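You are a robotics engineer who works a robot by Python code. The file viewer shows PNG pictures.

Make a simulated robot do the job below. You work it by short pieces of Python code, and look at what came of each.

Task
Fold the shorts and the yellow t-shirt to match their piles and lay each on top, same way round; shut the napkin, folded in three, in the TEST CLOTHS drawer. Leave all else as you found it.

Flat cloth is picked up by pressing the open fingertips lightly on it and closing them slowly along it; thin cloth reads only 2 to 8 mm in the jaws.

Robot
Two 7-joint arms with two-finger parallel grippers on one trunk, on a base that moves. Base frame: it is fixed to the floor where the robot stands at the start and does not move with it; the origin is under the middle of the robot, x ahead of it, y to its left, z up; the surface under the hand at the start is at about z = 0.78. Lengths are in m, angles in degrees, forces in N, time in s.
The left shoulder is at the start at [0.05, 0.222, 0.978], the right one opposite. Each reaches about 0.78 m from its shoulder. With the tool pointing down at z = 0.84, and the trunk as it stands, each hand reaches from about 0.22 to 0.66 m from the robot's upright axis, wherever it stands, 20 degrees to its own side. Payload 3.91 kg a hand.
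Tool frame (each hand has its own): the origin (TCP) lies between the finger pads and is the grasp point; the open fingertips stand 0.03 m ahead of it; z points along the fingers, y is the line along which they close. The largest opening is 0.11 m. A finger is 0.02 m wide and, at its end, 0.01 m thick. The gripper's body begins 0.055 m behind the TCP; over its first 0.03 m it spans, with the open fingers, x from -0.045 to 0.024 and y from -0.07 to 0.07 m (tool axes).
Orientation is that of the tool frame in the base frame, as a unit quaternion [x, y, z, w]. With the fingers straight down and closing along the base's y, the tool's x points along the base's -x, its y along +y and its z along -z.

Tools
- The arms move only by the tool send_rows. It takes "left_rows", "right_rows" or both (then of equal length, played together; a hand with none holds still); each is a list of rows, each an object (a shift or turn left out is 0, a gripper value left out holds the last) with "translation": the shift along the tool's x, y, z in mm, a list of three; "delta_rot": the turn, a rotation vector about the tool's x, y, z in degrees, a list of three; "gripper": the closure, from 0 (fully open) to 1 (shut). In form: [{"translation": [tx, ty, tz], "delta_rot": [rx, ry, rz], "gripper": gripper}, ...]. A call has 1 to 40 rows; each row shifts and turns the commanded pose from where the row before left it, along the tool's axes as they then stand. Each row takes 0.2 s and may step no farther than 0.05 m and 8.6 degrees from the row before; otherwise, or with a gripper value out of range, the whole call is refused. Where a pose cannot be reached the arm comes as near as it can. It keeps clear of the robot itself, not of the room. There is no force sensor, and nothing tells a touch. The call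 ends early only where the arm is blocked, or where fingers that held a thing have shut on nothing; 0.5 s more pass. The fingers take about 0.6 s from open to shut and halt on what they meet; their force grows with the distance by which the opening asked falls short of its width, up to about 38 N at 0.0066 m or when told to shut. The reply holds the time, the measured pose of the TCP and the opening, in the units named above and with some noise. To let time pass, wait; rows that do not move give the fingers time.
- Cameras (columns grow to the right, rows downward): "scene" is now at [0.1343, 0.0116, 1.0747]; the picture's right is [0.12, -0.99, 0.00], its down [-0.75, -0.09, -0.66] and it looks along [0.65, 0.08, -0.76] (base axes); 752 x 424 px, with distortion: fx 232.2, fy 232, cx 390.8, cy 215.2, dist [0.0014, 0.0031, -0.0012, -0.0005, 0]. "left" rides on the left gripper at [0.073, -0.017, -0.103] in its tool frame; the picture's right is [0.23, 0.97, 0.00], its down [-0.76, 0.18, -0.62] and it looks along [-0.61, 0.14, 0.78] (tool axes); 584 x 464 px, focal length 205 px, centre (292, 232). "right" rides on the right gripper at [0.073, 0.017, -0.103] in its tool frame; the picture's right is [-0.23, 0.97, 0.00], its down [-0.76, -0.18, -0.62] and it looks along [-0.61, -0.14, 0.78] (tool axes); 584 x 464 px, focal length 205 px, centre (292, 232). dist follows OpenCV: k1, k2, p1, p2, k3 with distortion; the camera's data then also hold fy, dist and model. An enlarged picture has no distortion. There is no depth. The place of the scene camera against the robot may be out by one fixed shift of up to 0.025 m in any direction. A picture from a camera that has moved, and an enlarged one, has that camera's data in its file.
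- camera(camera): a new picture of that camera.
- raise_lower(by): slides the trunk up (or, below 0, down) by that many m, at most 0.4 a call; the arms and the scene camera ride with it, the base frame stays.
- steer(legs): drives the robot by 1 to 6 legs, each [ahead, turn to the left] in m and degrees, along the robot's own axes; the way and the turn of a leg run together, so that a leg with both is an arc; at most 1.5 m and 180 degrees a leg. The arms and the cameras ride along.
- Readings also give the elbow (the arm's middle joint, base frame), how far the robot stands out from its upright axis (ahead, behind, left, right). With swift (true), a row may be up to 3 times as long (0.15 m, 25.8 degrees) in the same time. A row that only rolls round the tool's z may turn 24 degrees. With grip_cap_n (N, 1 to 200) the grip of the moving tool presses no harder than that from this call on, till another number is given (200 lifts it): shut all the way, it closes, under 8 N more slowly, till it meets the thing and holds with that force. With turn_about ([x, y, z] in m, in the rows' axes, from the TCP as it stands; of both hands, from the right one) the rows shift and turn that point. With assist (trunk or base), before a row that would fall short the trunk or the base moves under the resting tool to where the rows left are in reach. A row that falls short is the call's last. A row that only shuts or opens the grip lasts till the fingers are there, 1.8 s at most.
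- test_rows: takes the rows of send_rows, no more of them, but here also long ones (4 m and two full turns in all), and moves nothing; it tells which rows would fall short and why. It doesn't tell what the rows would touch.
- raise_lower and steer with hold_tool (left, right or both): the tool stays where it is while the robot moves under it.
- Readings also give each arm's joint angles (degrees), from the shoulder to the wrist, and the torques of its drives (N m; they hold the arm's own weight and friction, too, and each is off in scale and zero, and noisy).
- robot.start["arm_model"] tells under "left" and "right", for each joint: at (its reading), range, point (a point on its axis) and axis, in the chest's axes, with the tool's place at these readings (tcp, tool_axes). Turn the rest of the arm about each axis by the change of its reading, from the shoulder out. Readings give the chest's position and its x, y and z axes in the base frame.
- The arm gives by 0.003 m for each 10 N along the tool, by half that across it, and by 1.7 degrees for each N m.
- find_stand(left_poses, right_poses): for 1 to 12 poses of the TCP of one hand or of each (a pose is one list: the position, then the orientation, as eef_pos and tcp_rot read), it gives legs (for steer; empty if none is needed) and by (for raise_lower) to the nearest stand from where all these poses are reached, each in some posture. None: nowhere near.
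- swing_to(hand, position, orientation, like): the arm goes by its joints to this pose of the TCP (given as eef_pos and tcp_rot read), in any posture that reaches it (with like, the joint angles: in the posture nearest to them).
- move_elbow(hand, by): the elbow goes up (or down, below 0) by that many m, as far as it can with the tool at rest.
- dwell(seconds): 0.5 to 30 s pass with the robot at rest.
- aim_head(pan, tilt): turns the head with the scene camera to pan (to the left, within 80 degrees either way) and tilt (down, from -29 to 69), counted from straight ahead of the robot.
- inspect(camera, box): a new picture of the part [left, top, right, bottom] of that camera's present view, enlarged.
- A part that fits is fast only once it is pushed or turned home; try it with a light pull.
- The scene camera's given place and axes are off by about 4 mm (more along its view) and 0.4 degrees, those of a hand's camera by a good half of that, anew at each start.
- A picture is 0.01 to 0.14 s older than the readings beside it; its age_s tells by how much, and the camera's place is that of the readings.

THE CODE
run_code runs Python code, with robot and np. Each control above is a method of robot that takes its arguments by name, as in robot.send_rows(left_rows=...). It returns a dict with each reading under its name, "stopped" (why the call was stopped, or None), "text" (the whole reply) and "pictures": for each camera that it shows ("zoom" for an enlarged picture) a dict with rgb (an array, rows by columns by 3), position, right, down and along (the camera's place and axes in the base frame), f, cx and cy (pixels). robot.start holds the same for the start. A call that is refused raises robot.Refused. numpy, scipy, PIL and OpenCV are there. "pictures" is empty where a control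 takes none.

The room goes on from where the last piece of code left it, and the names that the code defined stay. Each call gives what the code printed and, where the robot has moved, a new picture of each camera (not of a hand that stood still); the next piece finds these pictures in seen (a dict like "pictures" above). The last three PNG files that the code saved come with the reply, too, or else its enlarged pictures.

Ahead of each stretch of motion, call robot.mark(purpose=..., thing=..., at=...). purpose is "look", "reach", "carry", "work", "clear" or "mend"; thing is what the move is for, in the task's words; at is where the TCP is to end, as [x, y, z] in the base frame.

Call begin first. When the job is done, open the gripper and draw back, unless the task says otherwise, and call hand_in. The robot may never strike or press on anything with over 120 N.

Request:
begin()

```text
The code runs in /workdir/runs/start0.
time: 0.0
left_eef_pos: [0.4872, 0.2801, 0.8686]
left_tcp_rot: [-0.002, 1.0, -0.002, 0.001]
left_gripper_width: 0.11
left_joint angles: [99.9, 50.8, -89.2, 88.3, -83.9, 98.5, -141.8]
left_joint torques: [12.45, -1.48, 6.24, -0.23, 0.08, 0.0, 0.01]
left_elbow: [0.251, 0.44, 1.013]
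right_eef_pos: [0.4494, -0.1221, 0.8856]
right_tcp_rot: [0.0, 1.0, 0.0, 0.0]
right_gripper_width: 0.11
right_joint angles: [96.9, 32.7, -80.8, 95.5, -82.8, 102.2, -115.9]
right_joint torques: [13.94, -0.46, 5.8, -0.41, 0.04, 0.01, 0.0]
right_elbow: [0.309, -0.366, 1.012]
trunk travel left (down, up): [-0.22, 0.263]
robot x, y, heading: [-0.0002, -0.0012, -0.1]
stands out: [0.53, 0.29, 0.5, 0.43]
chest position: [0.0, 0.0, 0.9777]
chest axes: [[1.0, 0.0, 0.0], [0.0, 1.0, 0.0], [0.0, 0.0, 1.0]]
head pan, tilt: [7.0, 49.1]
at 0 s; pictures: scene, right, left
```

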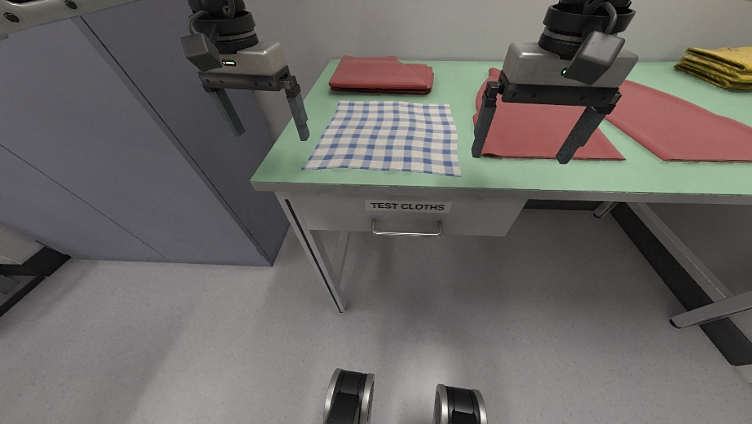

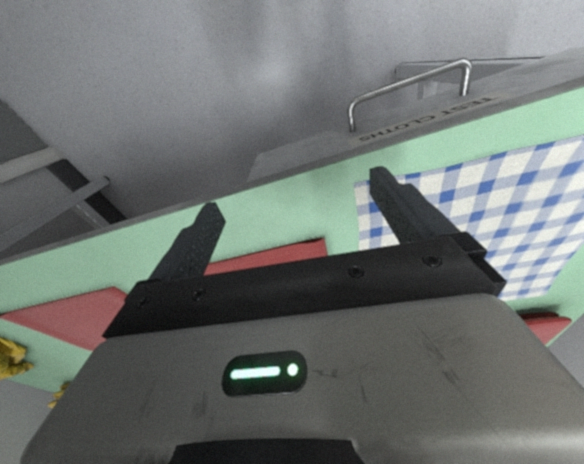

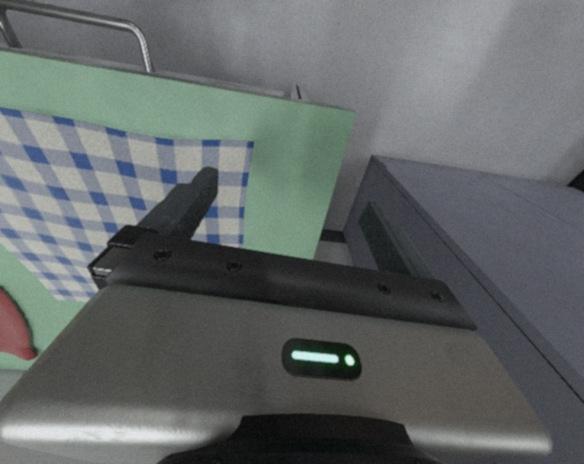

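```python
import json
print(robot.start.keys())
for k,v in robot.start.items():
    if k not in('pictures','text'): print(k,v)
for k,v in robot.start['pictures'].items():
    print(k,{a:b for a,b in v.items() if a!='rgb'})
r=robot.inspect(camera='scene',box=[290,30,480,200])
r=robot.inspect(camera='scene',box=[460,20,752,200])
print([m for m in dir(robot) if not m.startswith('_')])
```

```text
dict_keys(['stopped', 'text', 'time', 'left_eef_pos', 'left_tcp_rot', 'left_gripper_width', 'left_joint angles', 'left_joint torques', 'left_elbow', 'right_eef_pos', 'right_tcp_rot', 'right_gripper_width', 'right_joint angles', 'right_joint torques', 'right_elbow', 'trunk travel left (down, up)', 'robot x, y, heading', 'stands out', 'chest position', 'chest axes', 'head pan, tilt', 'pictures', 'arm_model'])
stopped None
time 0.0
left_eef_pos [0.4872, 0.2801, 0.8686]
left_tcp_rot [-0.002, 1.0, -0.002, 0.001]
left_gripper_width 0.11
left_joint angles [99.9, 50.8, -89.2, 88.3, -83.9, 98.5, -141.8]
left_joint torques [12.45, -1.48, 6.24, -0.23, 0.08, 0.0, 0.01]
left_elbow [0.251, 0.44, 1.013]
right_eef_pos [0.4494, -0.1221, 0.8856]
right_tcp_rot [0.0, 1.0, 0.0, 0.0]
right_gripper_width 0.11
right_joint angles [96.9, 32.7, -80.8, 95.5, -82.8, 102.2, -115.9]
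right_joint torques [13.94, -0.46, 5.8, -0.41, 0.04, 0.01, 0.0]
right_elbow [0.309, -0.366, 1.012]
trunk travel left (down, up) [-0.22, 0.263]
robot x, y, heading [-0.0002, -0.0012, -0.1]
stands out [0.53, 0.29, 0.5, 0.43]
chest position [0.0, 0.0, 0.9777]
chest axes [[1.0, 0.0, 0.0], [0.0, 1.0, 0.0], [0.0, 0.0, 1.0]]
head pan, tilt [7.0, 49.1]
arm_model {'left': {'at': [99.91, 50.8, -89.17, 88.3, -83.86, 98.47, -141.81], 'range': [[-66.0, 170.0], [-23.0, 147.0], [-147.0, 147.0], [2.0, 144.0], [-164.0, 164.0], [-115.0, 115.0], [-172.0, 172.0]], 'point': [[0.05, 0.1578, 0.0], [0.05, 0.2222, 0.0], [0.1056, 0.2914, 0.0097], [0.2505, 0.4402, 0.0353], [0.3343, 0.4, 0.0513], [0.4868, 0.2808, 0.0809], [0.4869, 0.2806, 0.0259]], 'axis': [[0.0, -1.0, 0.0], [-0.1721, 0.0, 0.9851], [-0.6226, -0.7749, -0.1088], [0.1832, -0.0092, -0.983], [-0.7789, 0.6088, -0.1509], [0.616, 0.7878, -0.0013], [-0.0021, 0.0033, 1.0]], 'slides': [False, False, False, False, False, False, False], 'tcp': [0.4872, 0.2801, -0.1091], 'tool_axes': [[-1.0, -0.003, -0.0021], [-0.003, 1.0, -0.0033], [0.0021, -0.0033, -1.0]]}, 'right': {'at': [96.88, 32.66, -80.79, 95.54, -82.82, 102.22, -115.87], 'range': [[-66.0, 170.0], [-23.0, 147.0], [-147.0, 147.0], [2.0, 144.0], [-164.0, 164.0], [-115.0, 115.0], [-172.0, 172.0]], 'point': [[0.05, -0.1578, 0.0], [0.05, -0.2222, 0.0], [0.1246, -0.2704, 0.009], [0.3089, -0.3662, 0.0344], [0.3659, -0.2943, 0.0564], [0.4494, -0.1221, 0.0979], [0.4494, -0.1221, 0.0429]], 'axis': [[0.0, -1.0, 0.0], [0.1197, 0.0, -0.9928], [0.8358, -0.5396, 0.1008], [-0.2039, -0.1347, 0.9697], [0.4267, 0.8792, 0.2119], [-0.8997, 0.4365, 0.0003], [-0.0002, 0.0004, -1.0]], 'slides': [False, False, False, False, False, False, False], 'tcp': [0.4494, -0.1221, -0.0921], 'tool_axes': [[-1.0, 0.0001, 0.0002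], [0.0001, 1.0, 0.0004], [-0.0002, 0.0004, -1.0]]}}
scene {'position': array([0.1343, 0.0116, 1.0747]), 'right': array([ 0.1222, -0.9925,  0.    ]), 'down': array([-0.7499, -0.0923, -0.6551]), 'along': array([ 0.6502,  0.08  , -0.7555]), 'f': 232.2, 'cx': 390.8, 'cy': 215.2, 'fy': 232.0, 'dist': array([ 0.0014,  0.0031, -0.0012, -0.0005,  0.    ]), 'model': 'radial', 'age_s': 0.12}
right {'position': array([ 0.3765, -0.1046,  0.9885]), 'right': array([2.261e-01, 9.741e-01, 5.000e-04]), 'down': array([ 0.7621, -0.1772,  0.6227]), 'along': array([ 0.6066, -0.1404, -0.7825]), 'f': 205.1, 'cx': 292.0, 'cy': 232.0, 'age_s': 0.112}
left {'position': array([0.4141, 0.2632, 0.9723]), 'right': array([-0.2313,  0.9729, -0.0034]), 'down': array([0.7598, 0.1828, 0.624 ]), 'along': array([ 0.6077,  0.1417, -0.7815]), 'f': 205.1, 'cx': 292.0, 'cy': 232.0, 'age_s': 0.113}
['Refused', 'start']
at 0 s; pictures: 002_zoom.png, 003_zoom.png
```

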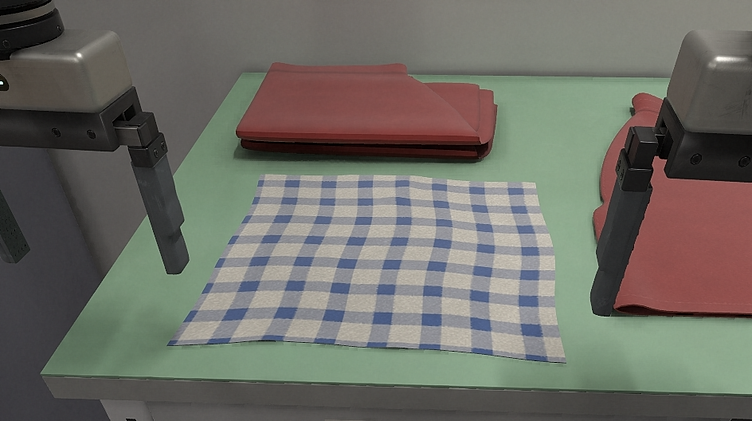

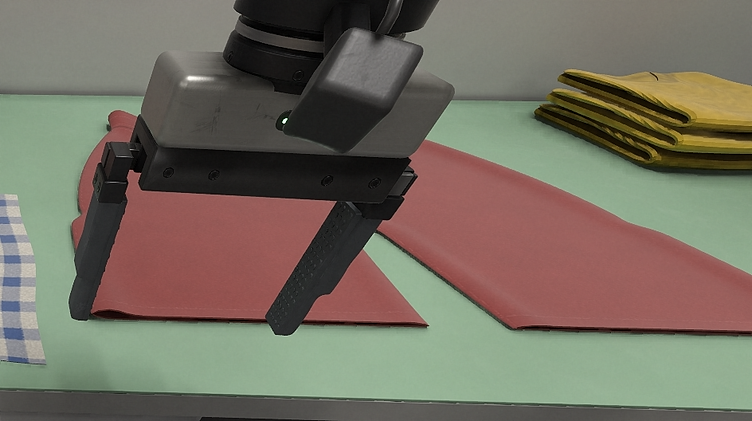

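```python
from PIL import Image
r=robot.inspect(camera='scene',box=[320,40,445,110])
robot.mark(purpose='look',thing='yellow t-shirt and its pile',at=[0.4494,-0.1221,0.8856])
r=robot.aim_head(pan=-45,tilt=35)
print(r['text'])
```

```text
time: 1.6
left_eef_pos: [0.4872, 0.2801, 0.8686]
left_tcp_rot: [-0.002, 1.0, -0.002, 0.001]
left_gripper_width: 0.11
left_joint angles: [99.9, 50.8, -89.2, 88.3, -83.9, 98.5, -141.8]
left_joint torques: [12.63, -2.02, 5.94, -0.85, 0.08, -0.04, 0.07]
left_elbow: [0.251, 0.44, 1.013]
right_eef_pos: [0.4494, -0.1221, 0.8856]
right_tcp_rot: [0.0, 1.0, 0.0, 0.0]
right_gripper_width: 0.11
right_joint angles: [96.9, 32.7, -80.8, 95.5, -82.8, 102.2, -115.9]
right_joint torques: [13.92, -0.54, 6.09, -0.32, -0.03, -0.02, 0.01]
right_elbow: [0.309, -0.366, 1.012]
trunk travel left (down, up): [-0.22, 0.263]
robot x, y, heading: [-0.0002, -0.0012, -0.1]
stands out: [0.53, 0.29, 0.5, 0.43]
chest position: [0.0, 0.0, 0.9777]
chest axes: [[1.0, 0.0, 0.0], [0.0, 1.0, 0.0], [0.0, 0.0, 1.0]]
head pan, tilt: [-45.0, 35.0]
at 2 s; pictures: scene, 004_zoom.png
```

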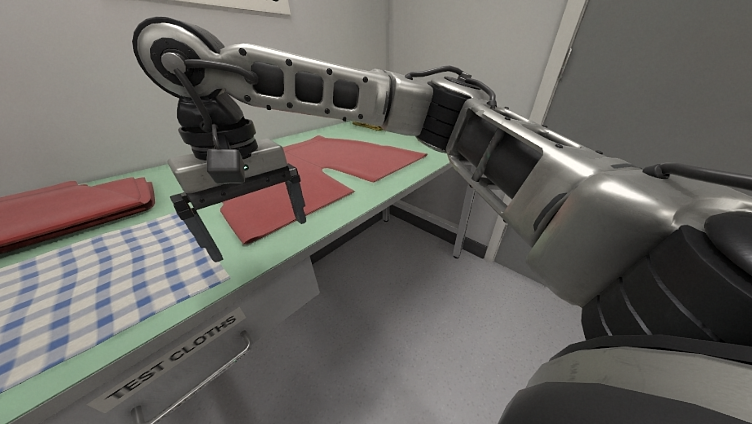

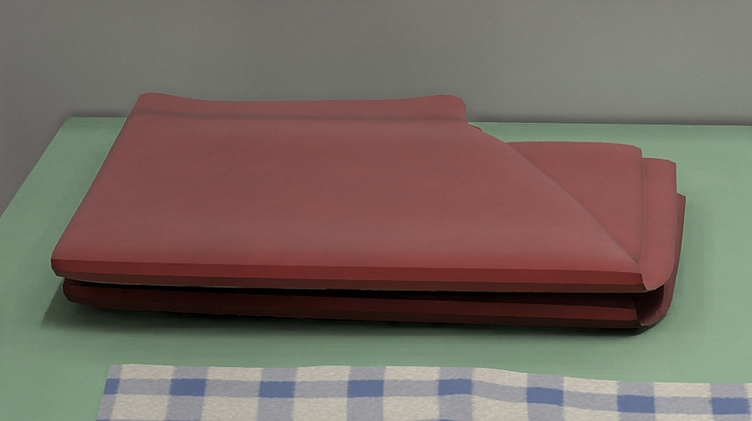

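```python
import cv2, numpy as np
from scipy.spatial.transform import Rotation as R
def proj(p,P):
    P=np.asarray(P,float); d=P-p['position']
    x=d@p['right']; y=d@p['down']; z=d@p['along']
    z=np.where(z>1e-3,z,np.nan)
    x=x/z;y=y/z
    if 'dist' in p and p['dist'] is not None:
        k1,k2,p1,p2,k3=p['dist']; r2=x*x+y*y
        ra=1+k1*r2+k2*r2*r2+k3*r2**3
        x,y=x*ra+2*p1*x*y+p2*(r2+2*x*x), y*ra+p1*(r2+2*y*y)+2*p2*x*y
    return np.stack([p['cx']+p['f']*x,p['cy']+p.get('fy',p['f'])*y],-1)
def ray(p,u,v):
    x=(u-p['cx'])/p['f']; y=(v-p['cy'])/p.get('fy',p['f'])
    if 'dist' in p and p['dist'] is not None:
        q=cv2.undistortPoints(np.array([[[x,y]]],float),np.eye(3),np.array(p['dist'],float))[0,0]; x,y=q
    d=np.array(p['along'])+x*np.array(p['right'])+y*np.array(p['down'])
    return d/np.linalg.norm(d)
def hit(p,u,v,z=0.78):
    d=ray(p,u,v); return p['position']+d*(z-p['position'][2])/d[2]
def tri(obs):
    A=np.zeros((3,3));b=np.zeros(3)
    for p,u,v in obs:
        d=ray(p,u,v);M=np.eye(3)-np.outer(d,d);A+=M;b+=M@p['position']
    X=np.linalg.solve(A,b)
    return X,[np.round(proj(p,X)-[u,v],1) for p,u,v in obs]
def ortho(p,x0,x1,y0,y1,z=0.78,s=1000,name=None,grid=0.05):
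    # picture: up = +x, left = +y
    xs=np.arange(x1,x0,-1/s); ys=np.arange(y1,y0,-1/s)
    X,Y=np.meshgrid(xs,ys,indexing='ij')
    uv=proj(p,np.stack([X,Y,np.full_like(X,z)],-1)); uv=np.nan_to_num(uv,nan=-10).astype(np.float32)
    im=cv2.remap(np.ascontiguousarray(p['rgb']),uv[...,0],uv[...,1],cv2.INTER_CUBIC)
    if grid:
        ov=im.copy()
        for gx in np.arange(np.ceil(x0/grid)*grid,x1,grid):
            r=int(round((x1-gx)*s)); cv2.line(ov,(0,r),(im.shape[1],r),(255,255,255),1)
        for gy in np.arange(np.ceil(y0/grid)*grid,y1,grid):
            c=int(round((y1-gy)*s)); cv2.line(ov,(c,0),(c,im.shape[0]),(255,255,255),1)
        im=cv2.addWeighted(im,0.78,ov,0.22,0)
        for gx in np.arange(np.ceil(x0/grid)*grid,x1,grid):
            r=int(round((x1-gx)*s)); cv2.putText(im,'%.2f'%gx,(0,r-2),0,0.35,(0,255,255),1)
        for gy in np.arange(np.ceil(y0/grid)*grid,y1,grid):
            c=int(round((y1-gy)*s)); cv2.putText(im,'%.2f'%gy,(c-14,10),0,0.35,(0,255,255),1)
    if name: Image.fromarray(im).save(name)
    return im
S0=robot.start['pictures']
S1=dict(seen)
ortho(S0['scene'],0.3,1.1,-1.1,0.45,s=800,name='o1.png')
ortho(S1['scene'],0.3,1.2,-1.8,0.3,s=600,name='o2.png',grid=0.1)
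# napkin near corners
print(tri([(S0['scene'],303,169),(S0['left'],254,141)]))
print(tri([(S0['scene'],461,177),(S0['right'],355,182)]))
print(tri([(S0['scene'],251,181),(S0['left'],356,112)]))
```

```text
(array([0.47624604, 0.23577073, 0.78377863]), [array([-3.5,  2.5]), array([-7.7,  5.6])])
(array([ 0.46633098, -0.06934052,  0.8123123 ]), [array([-1.3, -1.5]), array([-3.3, -2. ])])
(array([0.43079954, 0.31437303, 0.78856796]), [array([-2.2,  0.4]), array([-4.7,  2. ])])
at 2 s; pictures: o1.png, o2.png
```

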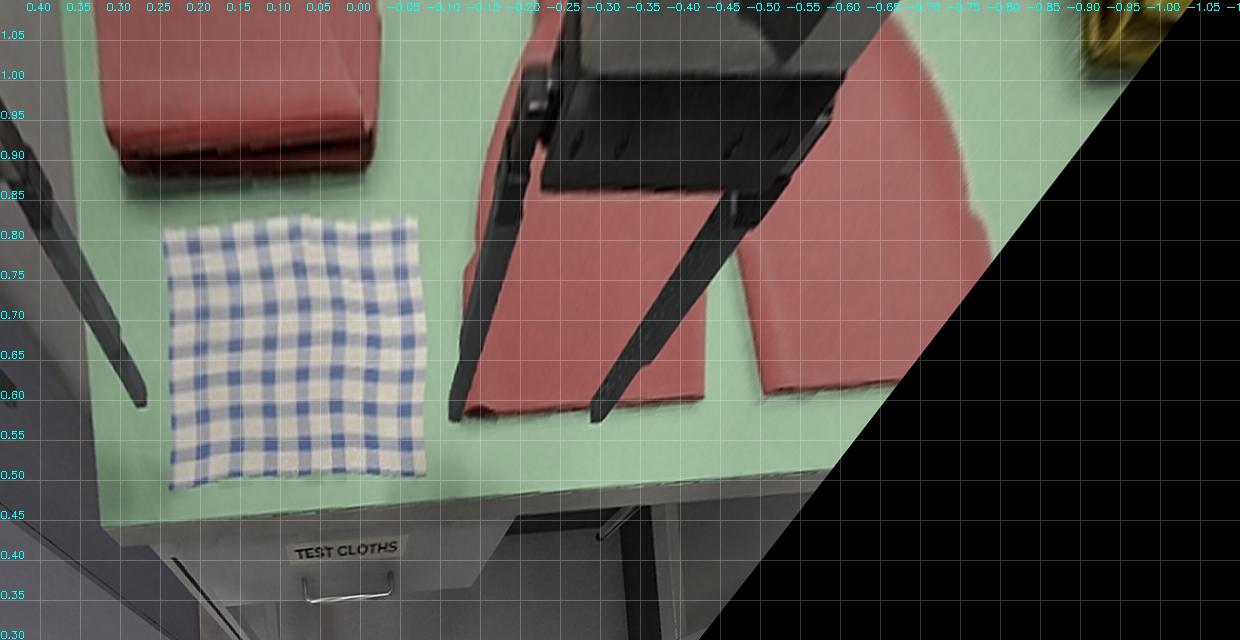

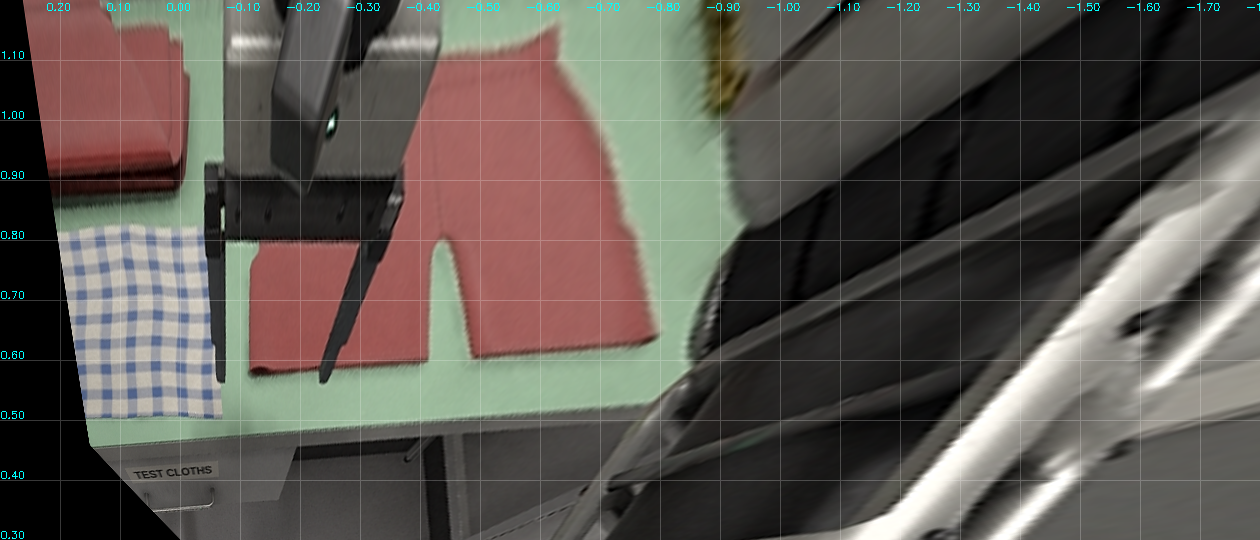

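```python
tips=np.array([(0.4872,0.34,0.8386),(0.4872,0.22,0.8386),(0.4494,-0.062,0.8556),(0.4494,-0.182,0.8556)])
print(proj(S0['scene'],tips), proj(S1['scene'],tips))
robot.mark(purpose='look',thing='yellow t-shirt and its pile',at=[0.4494,-0.1221,0.8856])
r=robot.raise_lower(by=0.25,hold_tool='both')
print(r['text'])
```

```text
[[239.00352509 139.85331297]
 [301.07560408 144.40325014]
 [461.88052253 160.41451419]
 [541.82541381 166.05757837]] [[-2641.07557003  1477.3550104 ]
 [ -272.57654464   472.57370347]
 [  214.10558833   266.76060635]
 [  295.82724029   228.96078565]]
time: 6.0
left_eef_pos: [0.4874, 0.2796, 0.8682]
left_tcp_rot: [-0.002, 1.0, -0.002, 0.001]
left_gripper_width: 0.11
left_joint angles: [74.6, 46.4, -98.9, 80.7, -97.7, 68.4, -143.2]
left_joint torques: [13.21, 1.49, 5.61, 0.8, 0.08, 0.07, 0.05]
left_elbow: [0.261, 0.424, 1.166]
right_eef_pos: [0.4494, -0.1221, 0.8849]
right_tcp_rot: [0.0, 1.0, 0.0, 0.0]
right_gripper_width: 0.11
right_joint angles: [72.7, 31.3, -95.0, 90.9, -105.4, 76.6, -117.8]
right_joint torques: [13.94, 0.57, 5.4, 1.84, 0.06, 0.06, 0.01]
right_elbow: [0.302, -0.36, 1.147]
trunk travel left (down, up): [-0.47, 0.013]
robot x, y, heading: [-0.0002, -0.0012, -0.1]
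stands out: [0.53, 0.29, 0.49, 0.42]
chest position: [0.0, -0.0, 1.2274]
chest axes: [[1.0, 0.0, 0.0], [0.0, 1.0, 0.0], [0.0, 0.0, 1.0]]
head pan, tilt: [-45.0, 35.0]
at 6 s; pictures: scene
```

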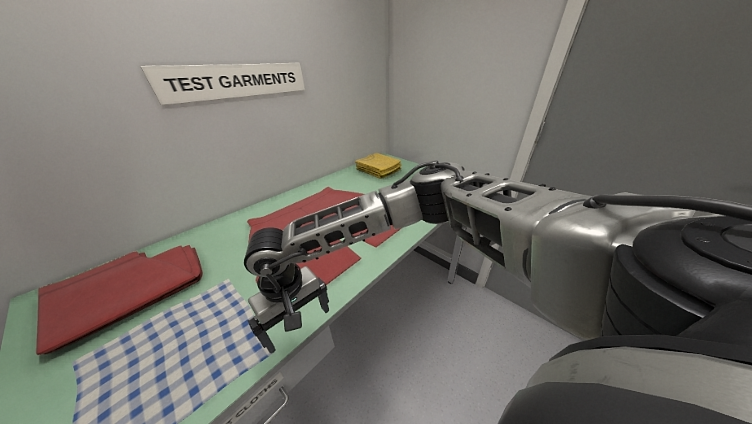

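```python
S2=dict(seen)
r=robot.inspect(camera='right',box=[0,290,160,420])
r=robot.inspect(camera='scene',box=[330,130,455,200]); Z_yp=r['pictures']['zoom']
r=robot.inspect(camera='scene',box=[10,230,240,360]); Z_rp=r['pictures']['zoom']
```

```text
at 6 s; pictures: 009_zoom.png, 010_zoom.png, 011_zoom.png
```

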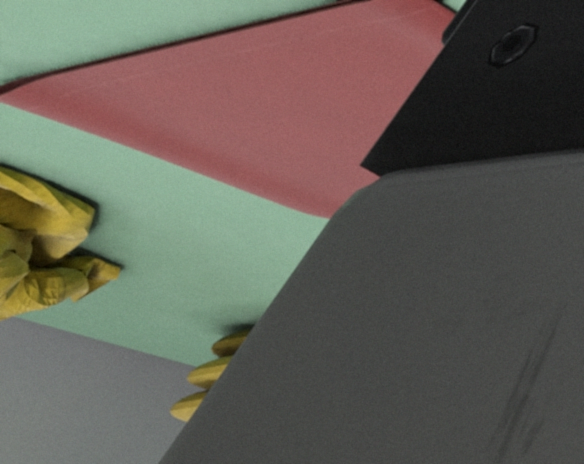

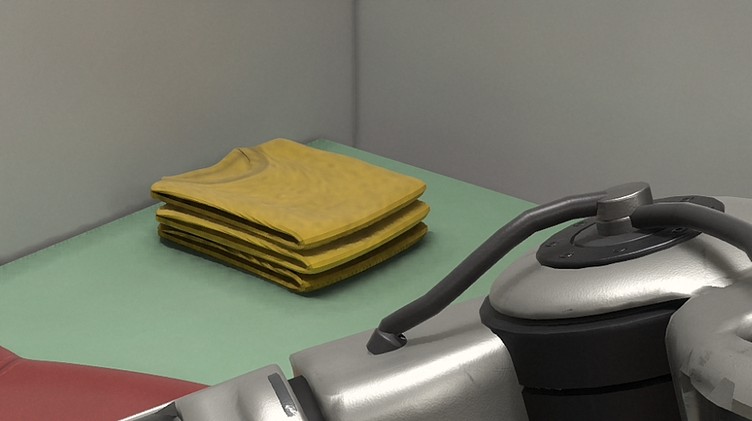

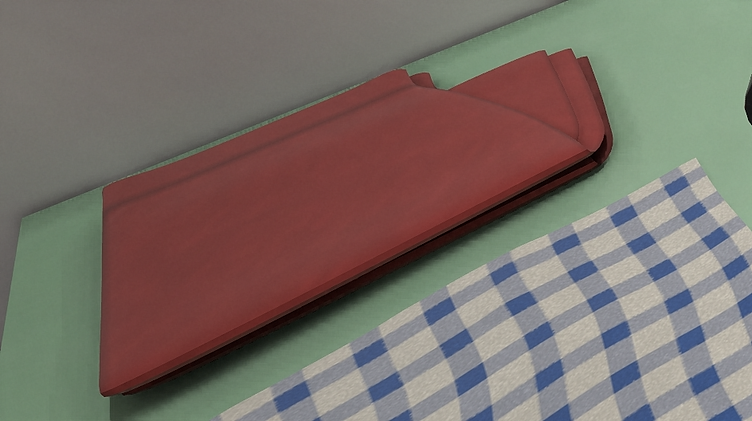

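```python
import time
robot.mark(purpose='look',thing='shorts and table edge',at=[0.4494,-0.1221,0.8856])
t0=time.time()
r=robot.aim_head(pan=0,tilt=69)
print(time.time()-t0, r['time'])
```

```text
0.6152698993682861 7.5
at 7 s; pictures: scene
```

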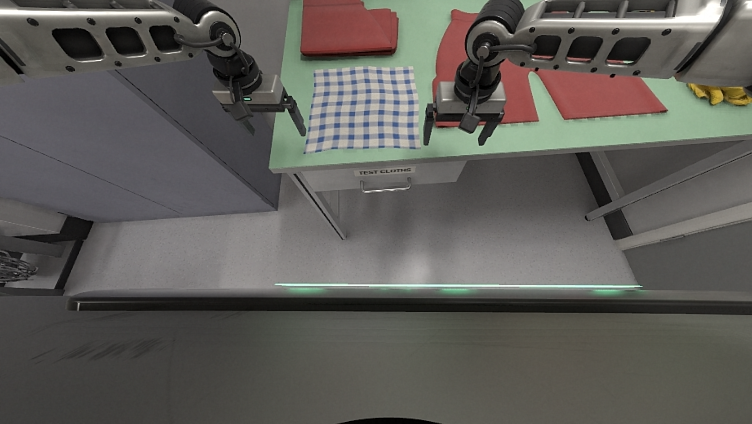

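```python
S3=dict(seen)
print({a:b for a,b in S3['scene'].items() if a!='rgb'})
r=robot.inspect(camera='scene',box=[200,80,325,150]); ZA=r['pictures']['zoom']
r=robot.inspect(camera='scene',box=[400,85,525,155]); ZB=r['pictures']['zoom']
r=robot.inspect(camera='scene',box=[627,50,752,120]); ZC=r['pictures']['zoom']
tips=np.array([(0.4874,0.3396,0.8382),(0.4874,0.2196,0.8382),(0.4494,-0.0621,0.8549),(0.4494,-0.1821,0.8549)])
print(proj(ZA,tips[:2]),proj(ZB,tips[2:]))
print({a:b for a,b in ZA.items() if a!='rgb'})
```

```text
{'position': array([1.0540e-01, 1.0000e-04, 1.2965e+00]), 'right': array([ 0.0014, -1.    ,  0.    ]), 'down': array([-0.9321, -0.0014, -0.3621]), 'along': array([ 3.621e-01,  5.000e-04, -9.321e-01]), 'f': 232.2, 'cx': 390.8, 'cy': 215.2, 'fy': 232.0, 'dist': array([ 0.0014,  0.0031, -0.0012, -0.0005,  0.    ]), 'model': 'radial', 'age_s': 0.11}
[[307.52110214 339.76731534]
 [603.09737593 340.13143834]] [[108.11338712 363.33034422]
 [420.81991633 363.72126053]]
{'position': array([1.0540e-01, 1.0000e-04, 1.2965e+00]), 'right': array([ 0.0014, -1.    ,  0.    ]), 'down': array([-0.9321, -0.0014, -0.3621]), 'along': array([ 3.621e-01,  5.000e-04, -9.321e-01]), 'f': 1393.6, 'cx': 1142.6, 'cy': 809.3, 'age_s': 0.11}
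at 7 s; pictures: 014_zoom.png, 015_zoom.png, 016_zoom.png
```

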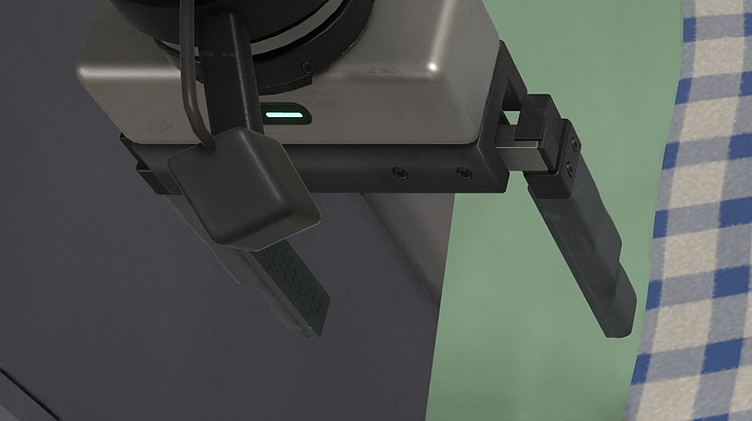

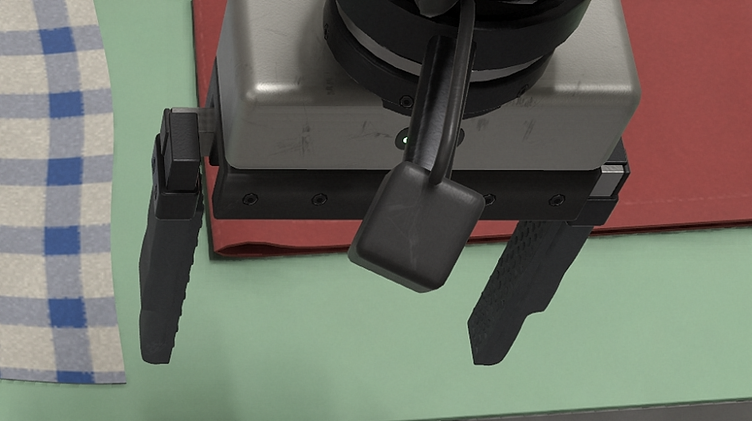

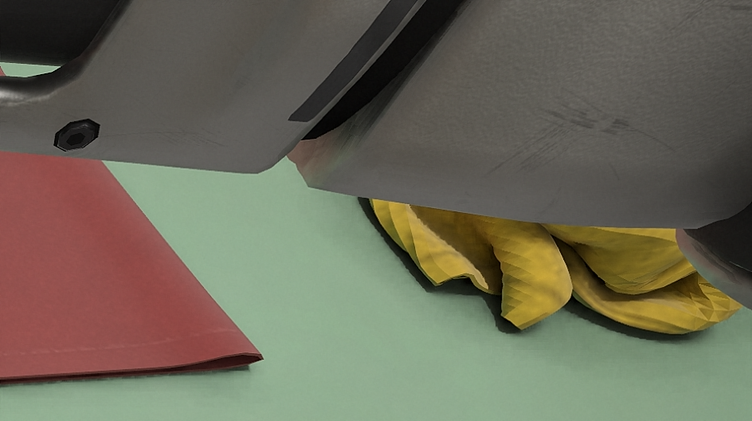

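```python
import os
print(os.listdir('.'))
im=Image.open('002_zoom.png'); print(im.info)
```

```text
['now.json', '.link', '.new', '.mark', '.shown', 'o1.png', 'printed.txt', 'o2.png', 'pics']
Traceback (most recent call last):
  File "code8", line 4, in <module>
    im=Image.open('002_zoom.png'); print(im.info)
FileNotFoundError: [Errno 2] No such file or directory: '002_zoom.png'
at 7 s; pictures: none, as the robot has not moved
```

```python
print(sorted(os.listdir('pics')))
im=Image.open('pics/002_zoom.png'); print(im.info)
```

```text
['000_left.json', '000_left.png', '000_right.json', '000_right.png', '000_scene.json', '000_scene.png', '001_left.json', '001_left.png', '001_right.json', '001_right.png', '001_scene.json', '001_scene.png', '002_zoom.json', '002_zoom.png', '003_zoom.json', '003_zoom.png', '004_zoom.json', '004_zoom.png', '006_left.json', '006_left.png', '006_right.json', '006_right.png', '006_scene.json', '006_scene.png', '008_left.json', '008_left.png', '008_right.json', '008_right.png', '008_scene.json', '008_scene.png', '009_zoom.json', '009_zoom.png', '010_zoom.json', '010_zoom.png', '011_zoom.json', '011_zoom.png', '013_left.json', '013_left.png', '013_right.json', '013_right.png', '013_scene.json', '013_scene.png', '014_zoom.json', '014_zoom.png', '015_zoom.json', '015_zoom.png', '016_zoom.json', '016_zoom.png']
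{}
at 7 s; pictures: none, as the robot has not moved
```

```python
def load(n):
    j=json.load(open('pics/%s.json'%n)); p={k:(np.array(v) if isinstance(v,list) else v) for k,v in j.items()}
    p['rgb']=np.array(Image.open('pics/%s.png'%n).convert('RGB')); return p
print(json.load(open('pics/002_zoom.json')))
Z2=load('002_zoom');Z3=load('003_zoom')
from scipy.optimize import least_squares
# near-bottom edge of the fingertips
obs=[(ZA,(0.4874,0.3396,0.8382),(309,338)),(ZA,(0.4874,0.2196,0.8382),(619,338)),(ZB,(0.4494,-0.0621,0.8549),(156,364)),(ZB,(0.4494,-0.1821,0.8549),(487,365)),
     (Z2,(0.4872,0.2201,0.8386),(175,274)),(Z2,(0.4494,-0.0621,0.8556),(601,316)),(Z3,(0.4494,-0.0621,0.8556),(79,320)),(Z3,(0.4494,-0.1821,0.8556),(283,335))]
def res(x):
    o=[]
    for p,P,uv in obs:
        q=dict(p);q['position']=p['position']+x[:3]
        o+=list((proj(q,np.array(P)-[0.008,0,0])-uv)*1000/p['f'])
    return o
s=least_squares(res,np.zeros(3));print(s.x,np.round(s.fun,1))
```

```text
{'position': [0.1343, 0.0116, 1.0747], 'right': [0.1222, -0.9925, 0.0], 'down': [-0.7499, -0.0923, -0.6551], 'along': [0.6502, 0.08, -0.7555], 'f': 576.9, 'cx': 390.2, 'cy': 458.1, 'age_s': 0.12}
[ 0.00716978  0.01541466 -0.01735872] [ 3.4  2.3  1.5  2.6  0.6  2.2 -3.1  1.8 -2.6 -0.1  2.2 -2.1  2.  -1.6
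 -2.8 -3. ]
at 7 s; pictures: none, as the robot has not moved
```

```python
OFF=s.x.copy()
def res2(x):
    o=[]
    for p,P,uv in obs:
        q=dict(p);q['position']=p['position']+x[0]*p['right']+x[1]*p['down']+x[2]*p['along']
        o+=list((proj(q,np.array(P)-[0.008,0,0])-uv)*1000/p['f'])
    return o
s2=least_squares(res2,np.zeros(3));print(s2.x,np.round(s2.fun,1))
HEAD=-0.1
def corr(p,heading=None):
    h=HEAD if heading is None else heading
    q=dict(p); q['position']=np.array(p['position'])+R.from_euler('z',h,degrees=True).apply(OFF); return q
print(tri([(corr(S0['scene']),303,169),(S0['left'],254,141)]))
print(tri([(corr(S0['scene']),461,177),(S0['right'],355,182)]))
print(tri([(corr(S0['scene']),251,181),(S0['left'],356,112),(corr(S3['scene']),270,169)]))
print(tri([(corr(Z2),167,345),(corr(S3['scene']),304,153.5)]))
a=ortho(corr(S2['scene']),0.35,1.3,-1.5,0.45,s=600,name='o2.png',grid=0.1)
b=ortho(corr(S3['scene']),0.35,1.3,-1.5,0.45,s=600,name='o1.png',grid=0.1)
b=ortho(corr(S1['scene']),0.35,1.3,-1.5,0.45,s=600,name='o3.png',grid=0.1)
```

```text
[-0.01470567  0.00296454  0.01898263] [ 1.9 -4.   0.  -3.8 -0.7 -4.5 -4.3 -4.9 -1.9  3.9  3.   2.7  2.8  3.1
 -2.   1.9]
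(array([0.47368758, 0.23910111, 0.77894527]), [array([-1.3,  0.9]), array([-2.8,  2. ])])
(array([ 0.48459201, -0.05993302,  0.78290807]), [array([0.1, 0.1]), array([0.2, 0.1])])
(array([0.43020665, 0.3185213 , 0.77934673]), [array([-0.6,  0.3]), array([-2.2,  0.6]), array([-0.4, -0.1])])
(array([0.47718918, 0.24112692, 0.77737583]), [array([ 1.8, -0.6]), array([-0.5,  0.3])])
at 7 s; pictures: o2.png, o1.png, o3.png
```

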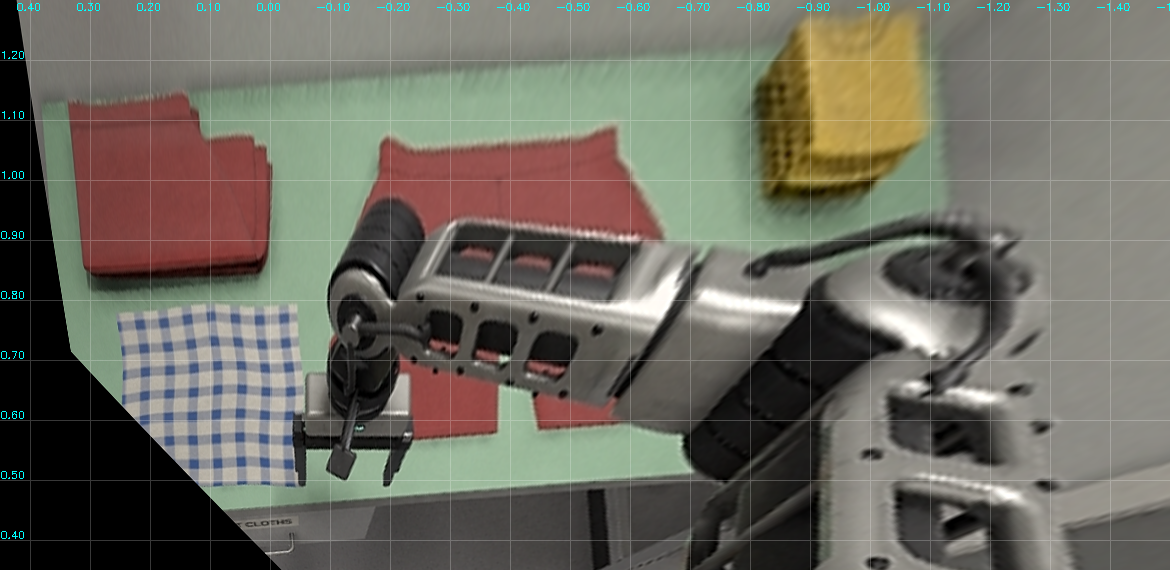

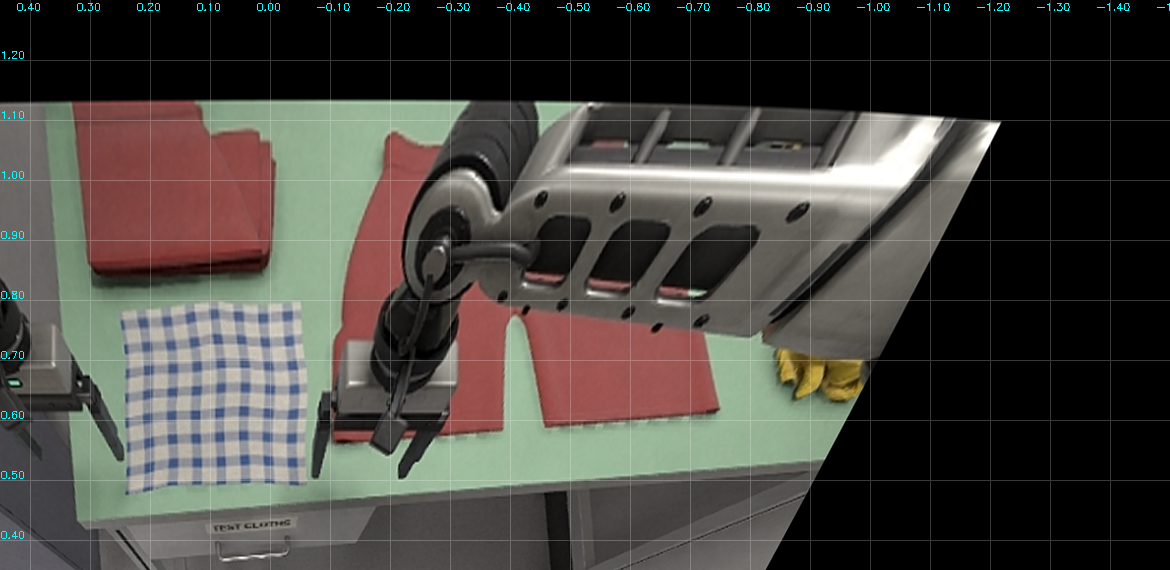

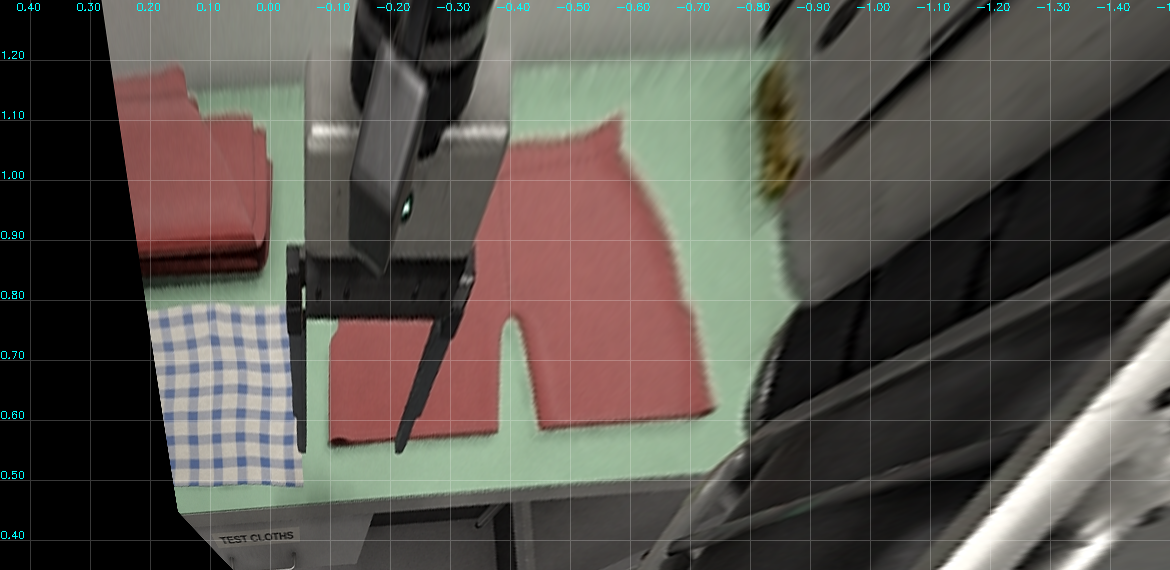

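```python
TA=4.75; TO=np.array([0.430,0.3185,0]); RT=R.from_euler('z',TA,degrees=True)
def W(P): return RT.apply(np.asarray(P,float))+TO      # table -> base
def T(P): return RT.inv().apply(np.asarray(P,float)-TO) # base -> table
def tcam(p):
    q=dict(p); q['position']=T(p['position'])
    for k in('right','down','along'): q[k]=RT.inv().apply(p[k])
    return q
def sc(p,h=None): return tcam(corr(p,h))
np.set_printoptions(precision=3,suppress=True)
Z4=load('004_zoom')
a,b=sc(Z4,-0.1),sc(Z_rp,-0.1)
for n,p,q in [('waist left',(143,94),(104,187)),('waist right',(462,97),(404,70)),('hem right top',(640,147),(545,51)),('near left top',(51,262),(100,388)),('near right top',(641,268),(592,152)),('table far left',(68,118),(22,218))]:
    print(n,tri([(a,*p),(b,*q)]))
c=sc(Z3,-0.1); d=sc(Z_yp,-0.1)
print('yellow near left top',tri([(c,690,116),(d,303,245)]))
print('yellow far left top',tri([(c,560,74),(d,152,187)]))
print('yellow bottom near left',hit(d,303,295), hit(c,665,168))
print('table far right',hit(d,318,139),hit(d,535,204))
s3=sc(S3['scene']);s2=sc(S2['scene']);s0=sc(S0['scene']);s1=sc(S1['scene'])
print('cabinet floor',hit(s3,277,209,0),hit(s3,92,221,0),hit(s0,272,266,0),hit(s0,72,258,0))
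print('legs',hit(s3,345,238,0),hit(s3,588,218,0),hit(s0,342,312,0),hit(s0,675,323,0))
print('right wall floor',hit(s3,617,240,0),hit(s3,641,287,0),hit(s2,484,287,0),hit(s2,560,326,0),hit(s1,493,262,0))
print('robot',T([0,0,0]))
print('cab top',tri([(tcam(S0['left']),374,155),(s0,272,266)]))
r=robot.inspect(camera='scene',box=[290,0,420,73]); ZD=r['pictures']['zoom']
r=robot.inspect(camera='scene',box=[290,130,480,236]); ZE=r['pictures']['zoom']
```

```text
waist left (array([ 0.641, -0.06 ,  0.807]), [array([-6.2, -2.3]), array([ 7.6, -1.9])])
waist right (array([ 0.628, -0.248,  0.811]), [array([-3.4, -1.6]), array([ 3.2, -0.5])])
hem right top (array([ 0.563, -0.346,  0.806]), [array([-4.1, -2.2]), array([ 3.3, -0.3])])
near left top (array([ 0.395, -0.059,  0.804]), [array([-6.2, -1.8]), array([ 7.4, -3. ])])
near right top (array([ 0.358, -0.334,  0.818]), [array([-1.7, -1. ]), array([ 1.3, -0.2])])
table far left (array([0.698, 0.001, 0.779]), [array([-5.1, -1.7]), array([ 6.9, -1.9])])
yellow near left top (array([ 0.41 , -1.15 ,  0.845]), [array([1.6, 0.8]), array([-2. , -0.5])])
yellow far left top (array([ 0.618, -1.173,  0.834]), [array([-0.7, -0.5]), array([1.1, 0.3])])
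yellow bottom near left [ 0.434 -1.177  0.78 ] [ 0.438 -1.214  0.78 ]
table far right [ 0.685 -1.477  0.78 ] [ 0.395 -1.48   0.78 ]
cabinet floor [0.248 0.357 0.   ] [0.256 1.408 0.   ] [0.24  0.357 0.   ] [0.246 1.389 0.   ]
legs [ 0.036 -0.045  0.   ] [ 0.041 -1.469  0.   ] [ 0.028 -0.037  0.   ] [ 0.041 -1.466  0.   ]
right wall floor [-0.102 -1.58   0.   ] [-0.359 -1.593  0.   ] [-0.161 -1.561  0.   ] [-0.616 -1.579  0.   ] [-0.161 -1.558  0.   ]
robot [-0.455 -0.282  0.   ]
cab top (array([ 0.238,  0.363, -0.001]), [array([-1.4,  0.4]), array([-1.3,  0.4])])
at 7 s; pictures: 017_zoom.png, 018_zoom.png
```

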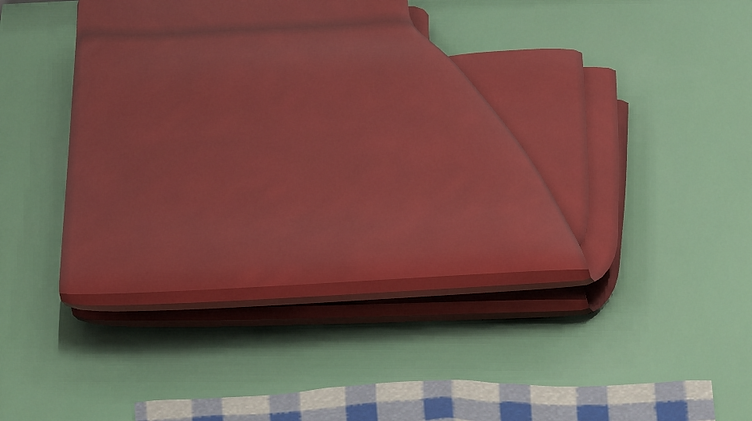

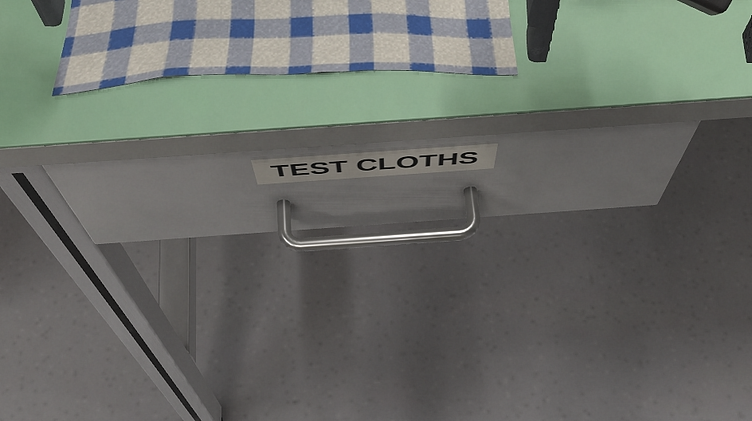

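```python
a=ortho(s2,0.0,0.72,-1.15,0.02,z=0.785,s=1000,name='o1.png')
b=ortho(s3,0.0,0.72,-1.15,0.02,z=0.785,s=1000,name='o2.png')
c=ortho(sc(ZD),0.3,0.72,-0.45,0.02,z=0.808,s=1400,name='o3.png')
p0=corr(S0['scene'])
for z in (0.1,0.16,0.2): print(z,hit(p0,335,369,z),hit(p0,375,374,z),hit(p0,437,384,z),hit(p0,480,390,z))
print('handle',tri([(sc(ZE),292,246),(s0,375,233.5),(tcam(S0['left']),138,30)]))
print('handle',tri([(sc(ZE),470,233),(s0,439,235),(tcam(S0['right']),352,103)]))
print('handle foot',tri([(sc(ZE),284,204),(s0,374,219),(tcam(S0['right']),464,95)]))
```

```text
0.1 [0.241 0.234 0.1  ] [0.243 0.094 0.1  ] [ 0.241 -0.117  0.1  ] [ 0.242 -0.257  0.1  ]
0.16 [0.234 0.221 0.16 ] [0.237 0.09  0.16 ] [ 0.235 -0.108  0.16 ] [ 0.236 -0.239  0.16 ]
0.2 [0.23  0.212 0.2  ] [0.233 0.087 0.2  ] [ 0.231 -0.102  0.2  ] [ 0.232 -0.228  0.2  ]
handle (array([-0.027, -0.222,  0.668]), [array([-0.2,  0.6]), array([-0.2,  0.1]), array([-0.5,  0.6])])
handle (array([-0.031, -0.354,  0.677]), [array([-0.4,  0.9]), array([ 0.3, -0.1]), array([0.3, 0.3])])
handle foot (array([ 0.003, -0.219,  0.68 ]), [array([0.1, 0.5]), array([0.1, 0.1]), array([0.4, 0.4])])
at 7 s; pictures: o1.png, o2.png, o3.png
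```

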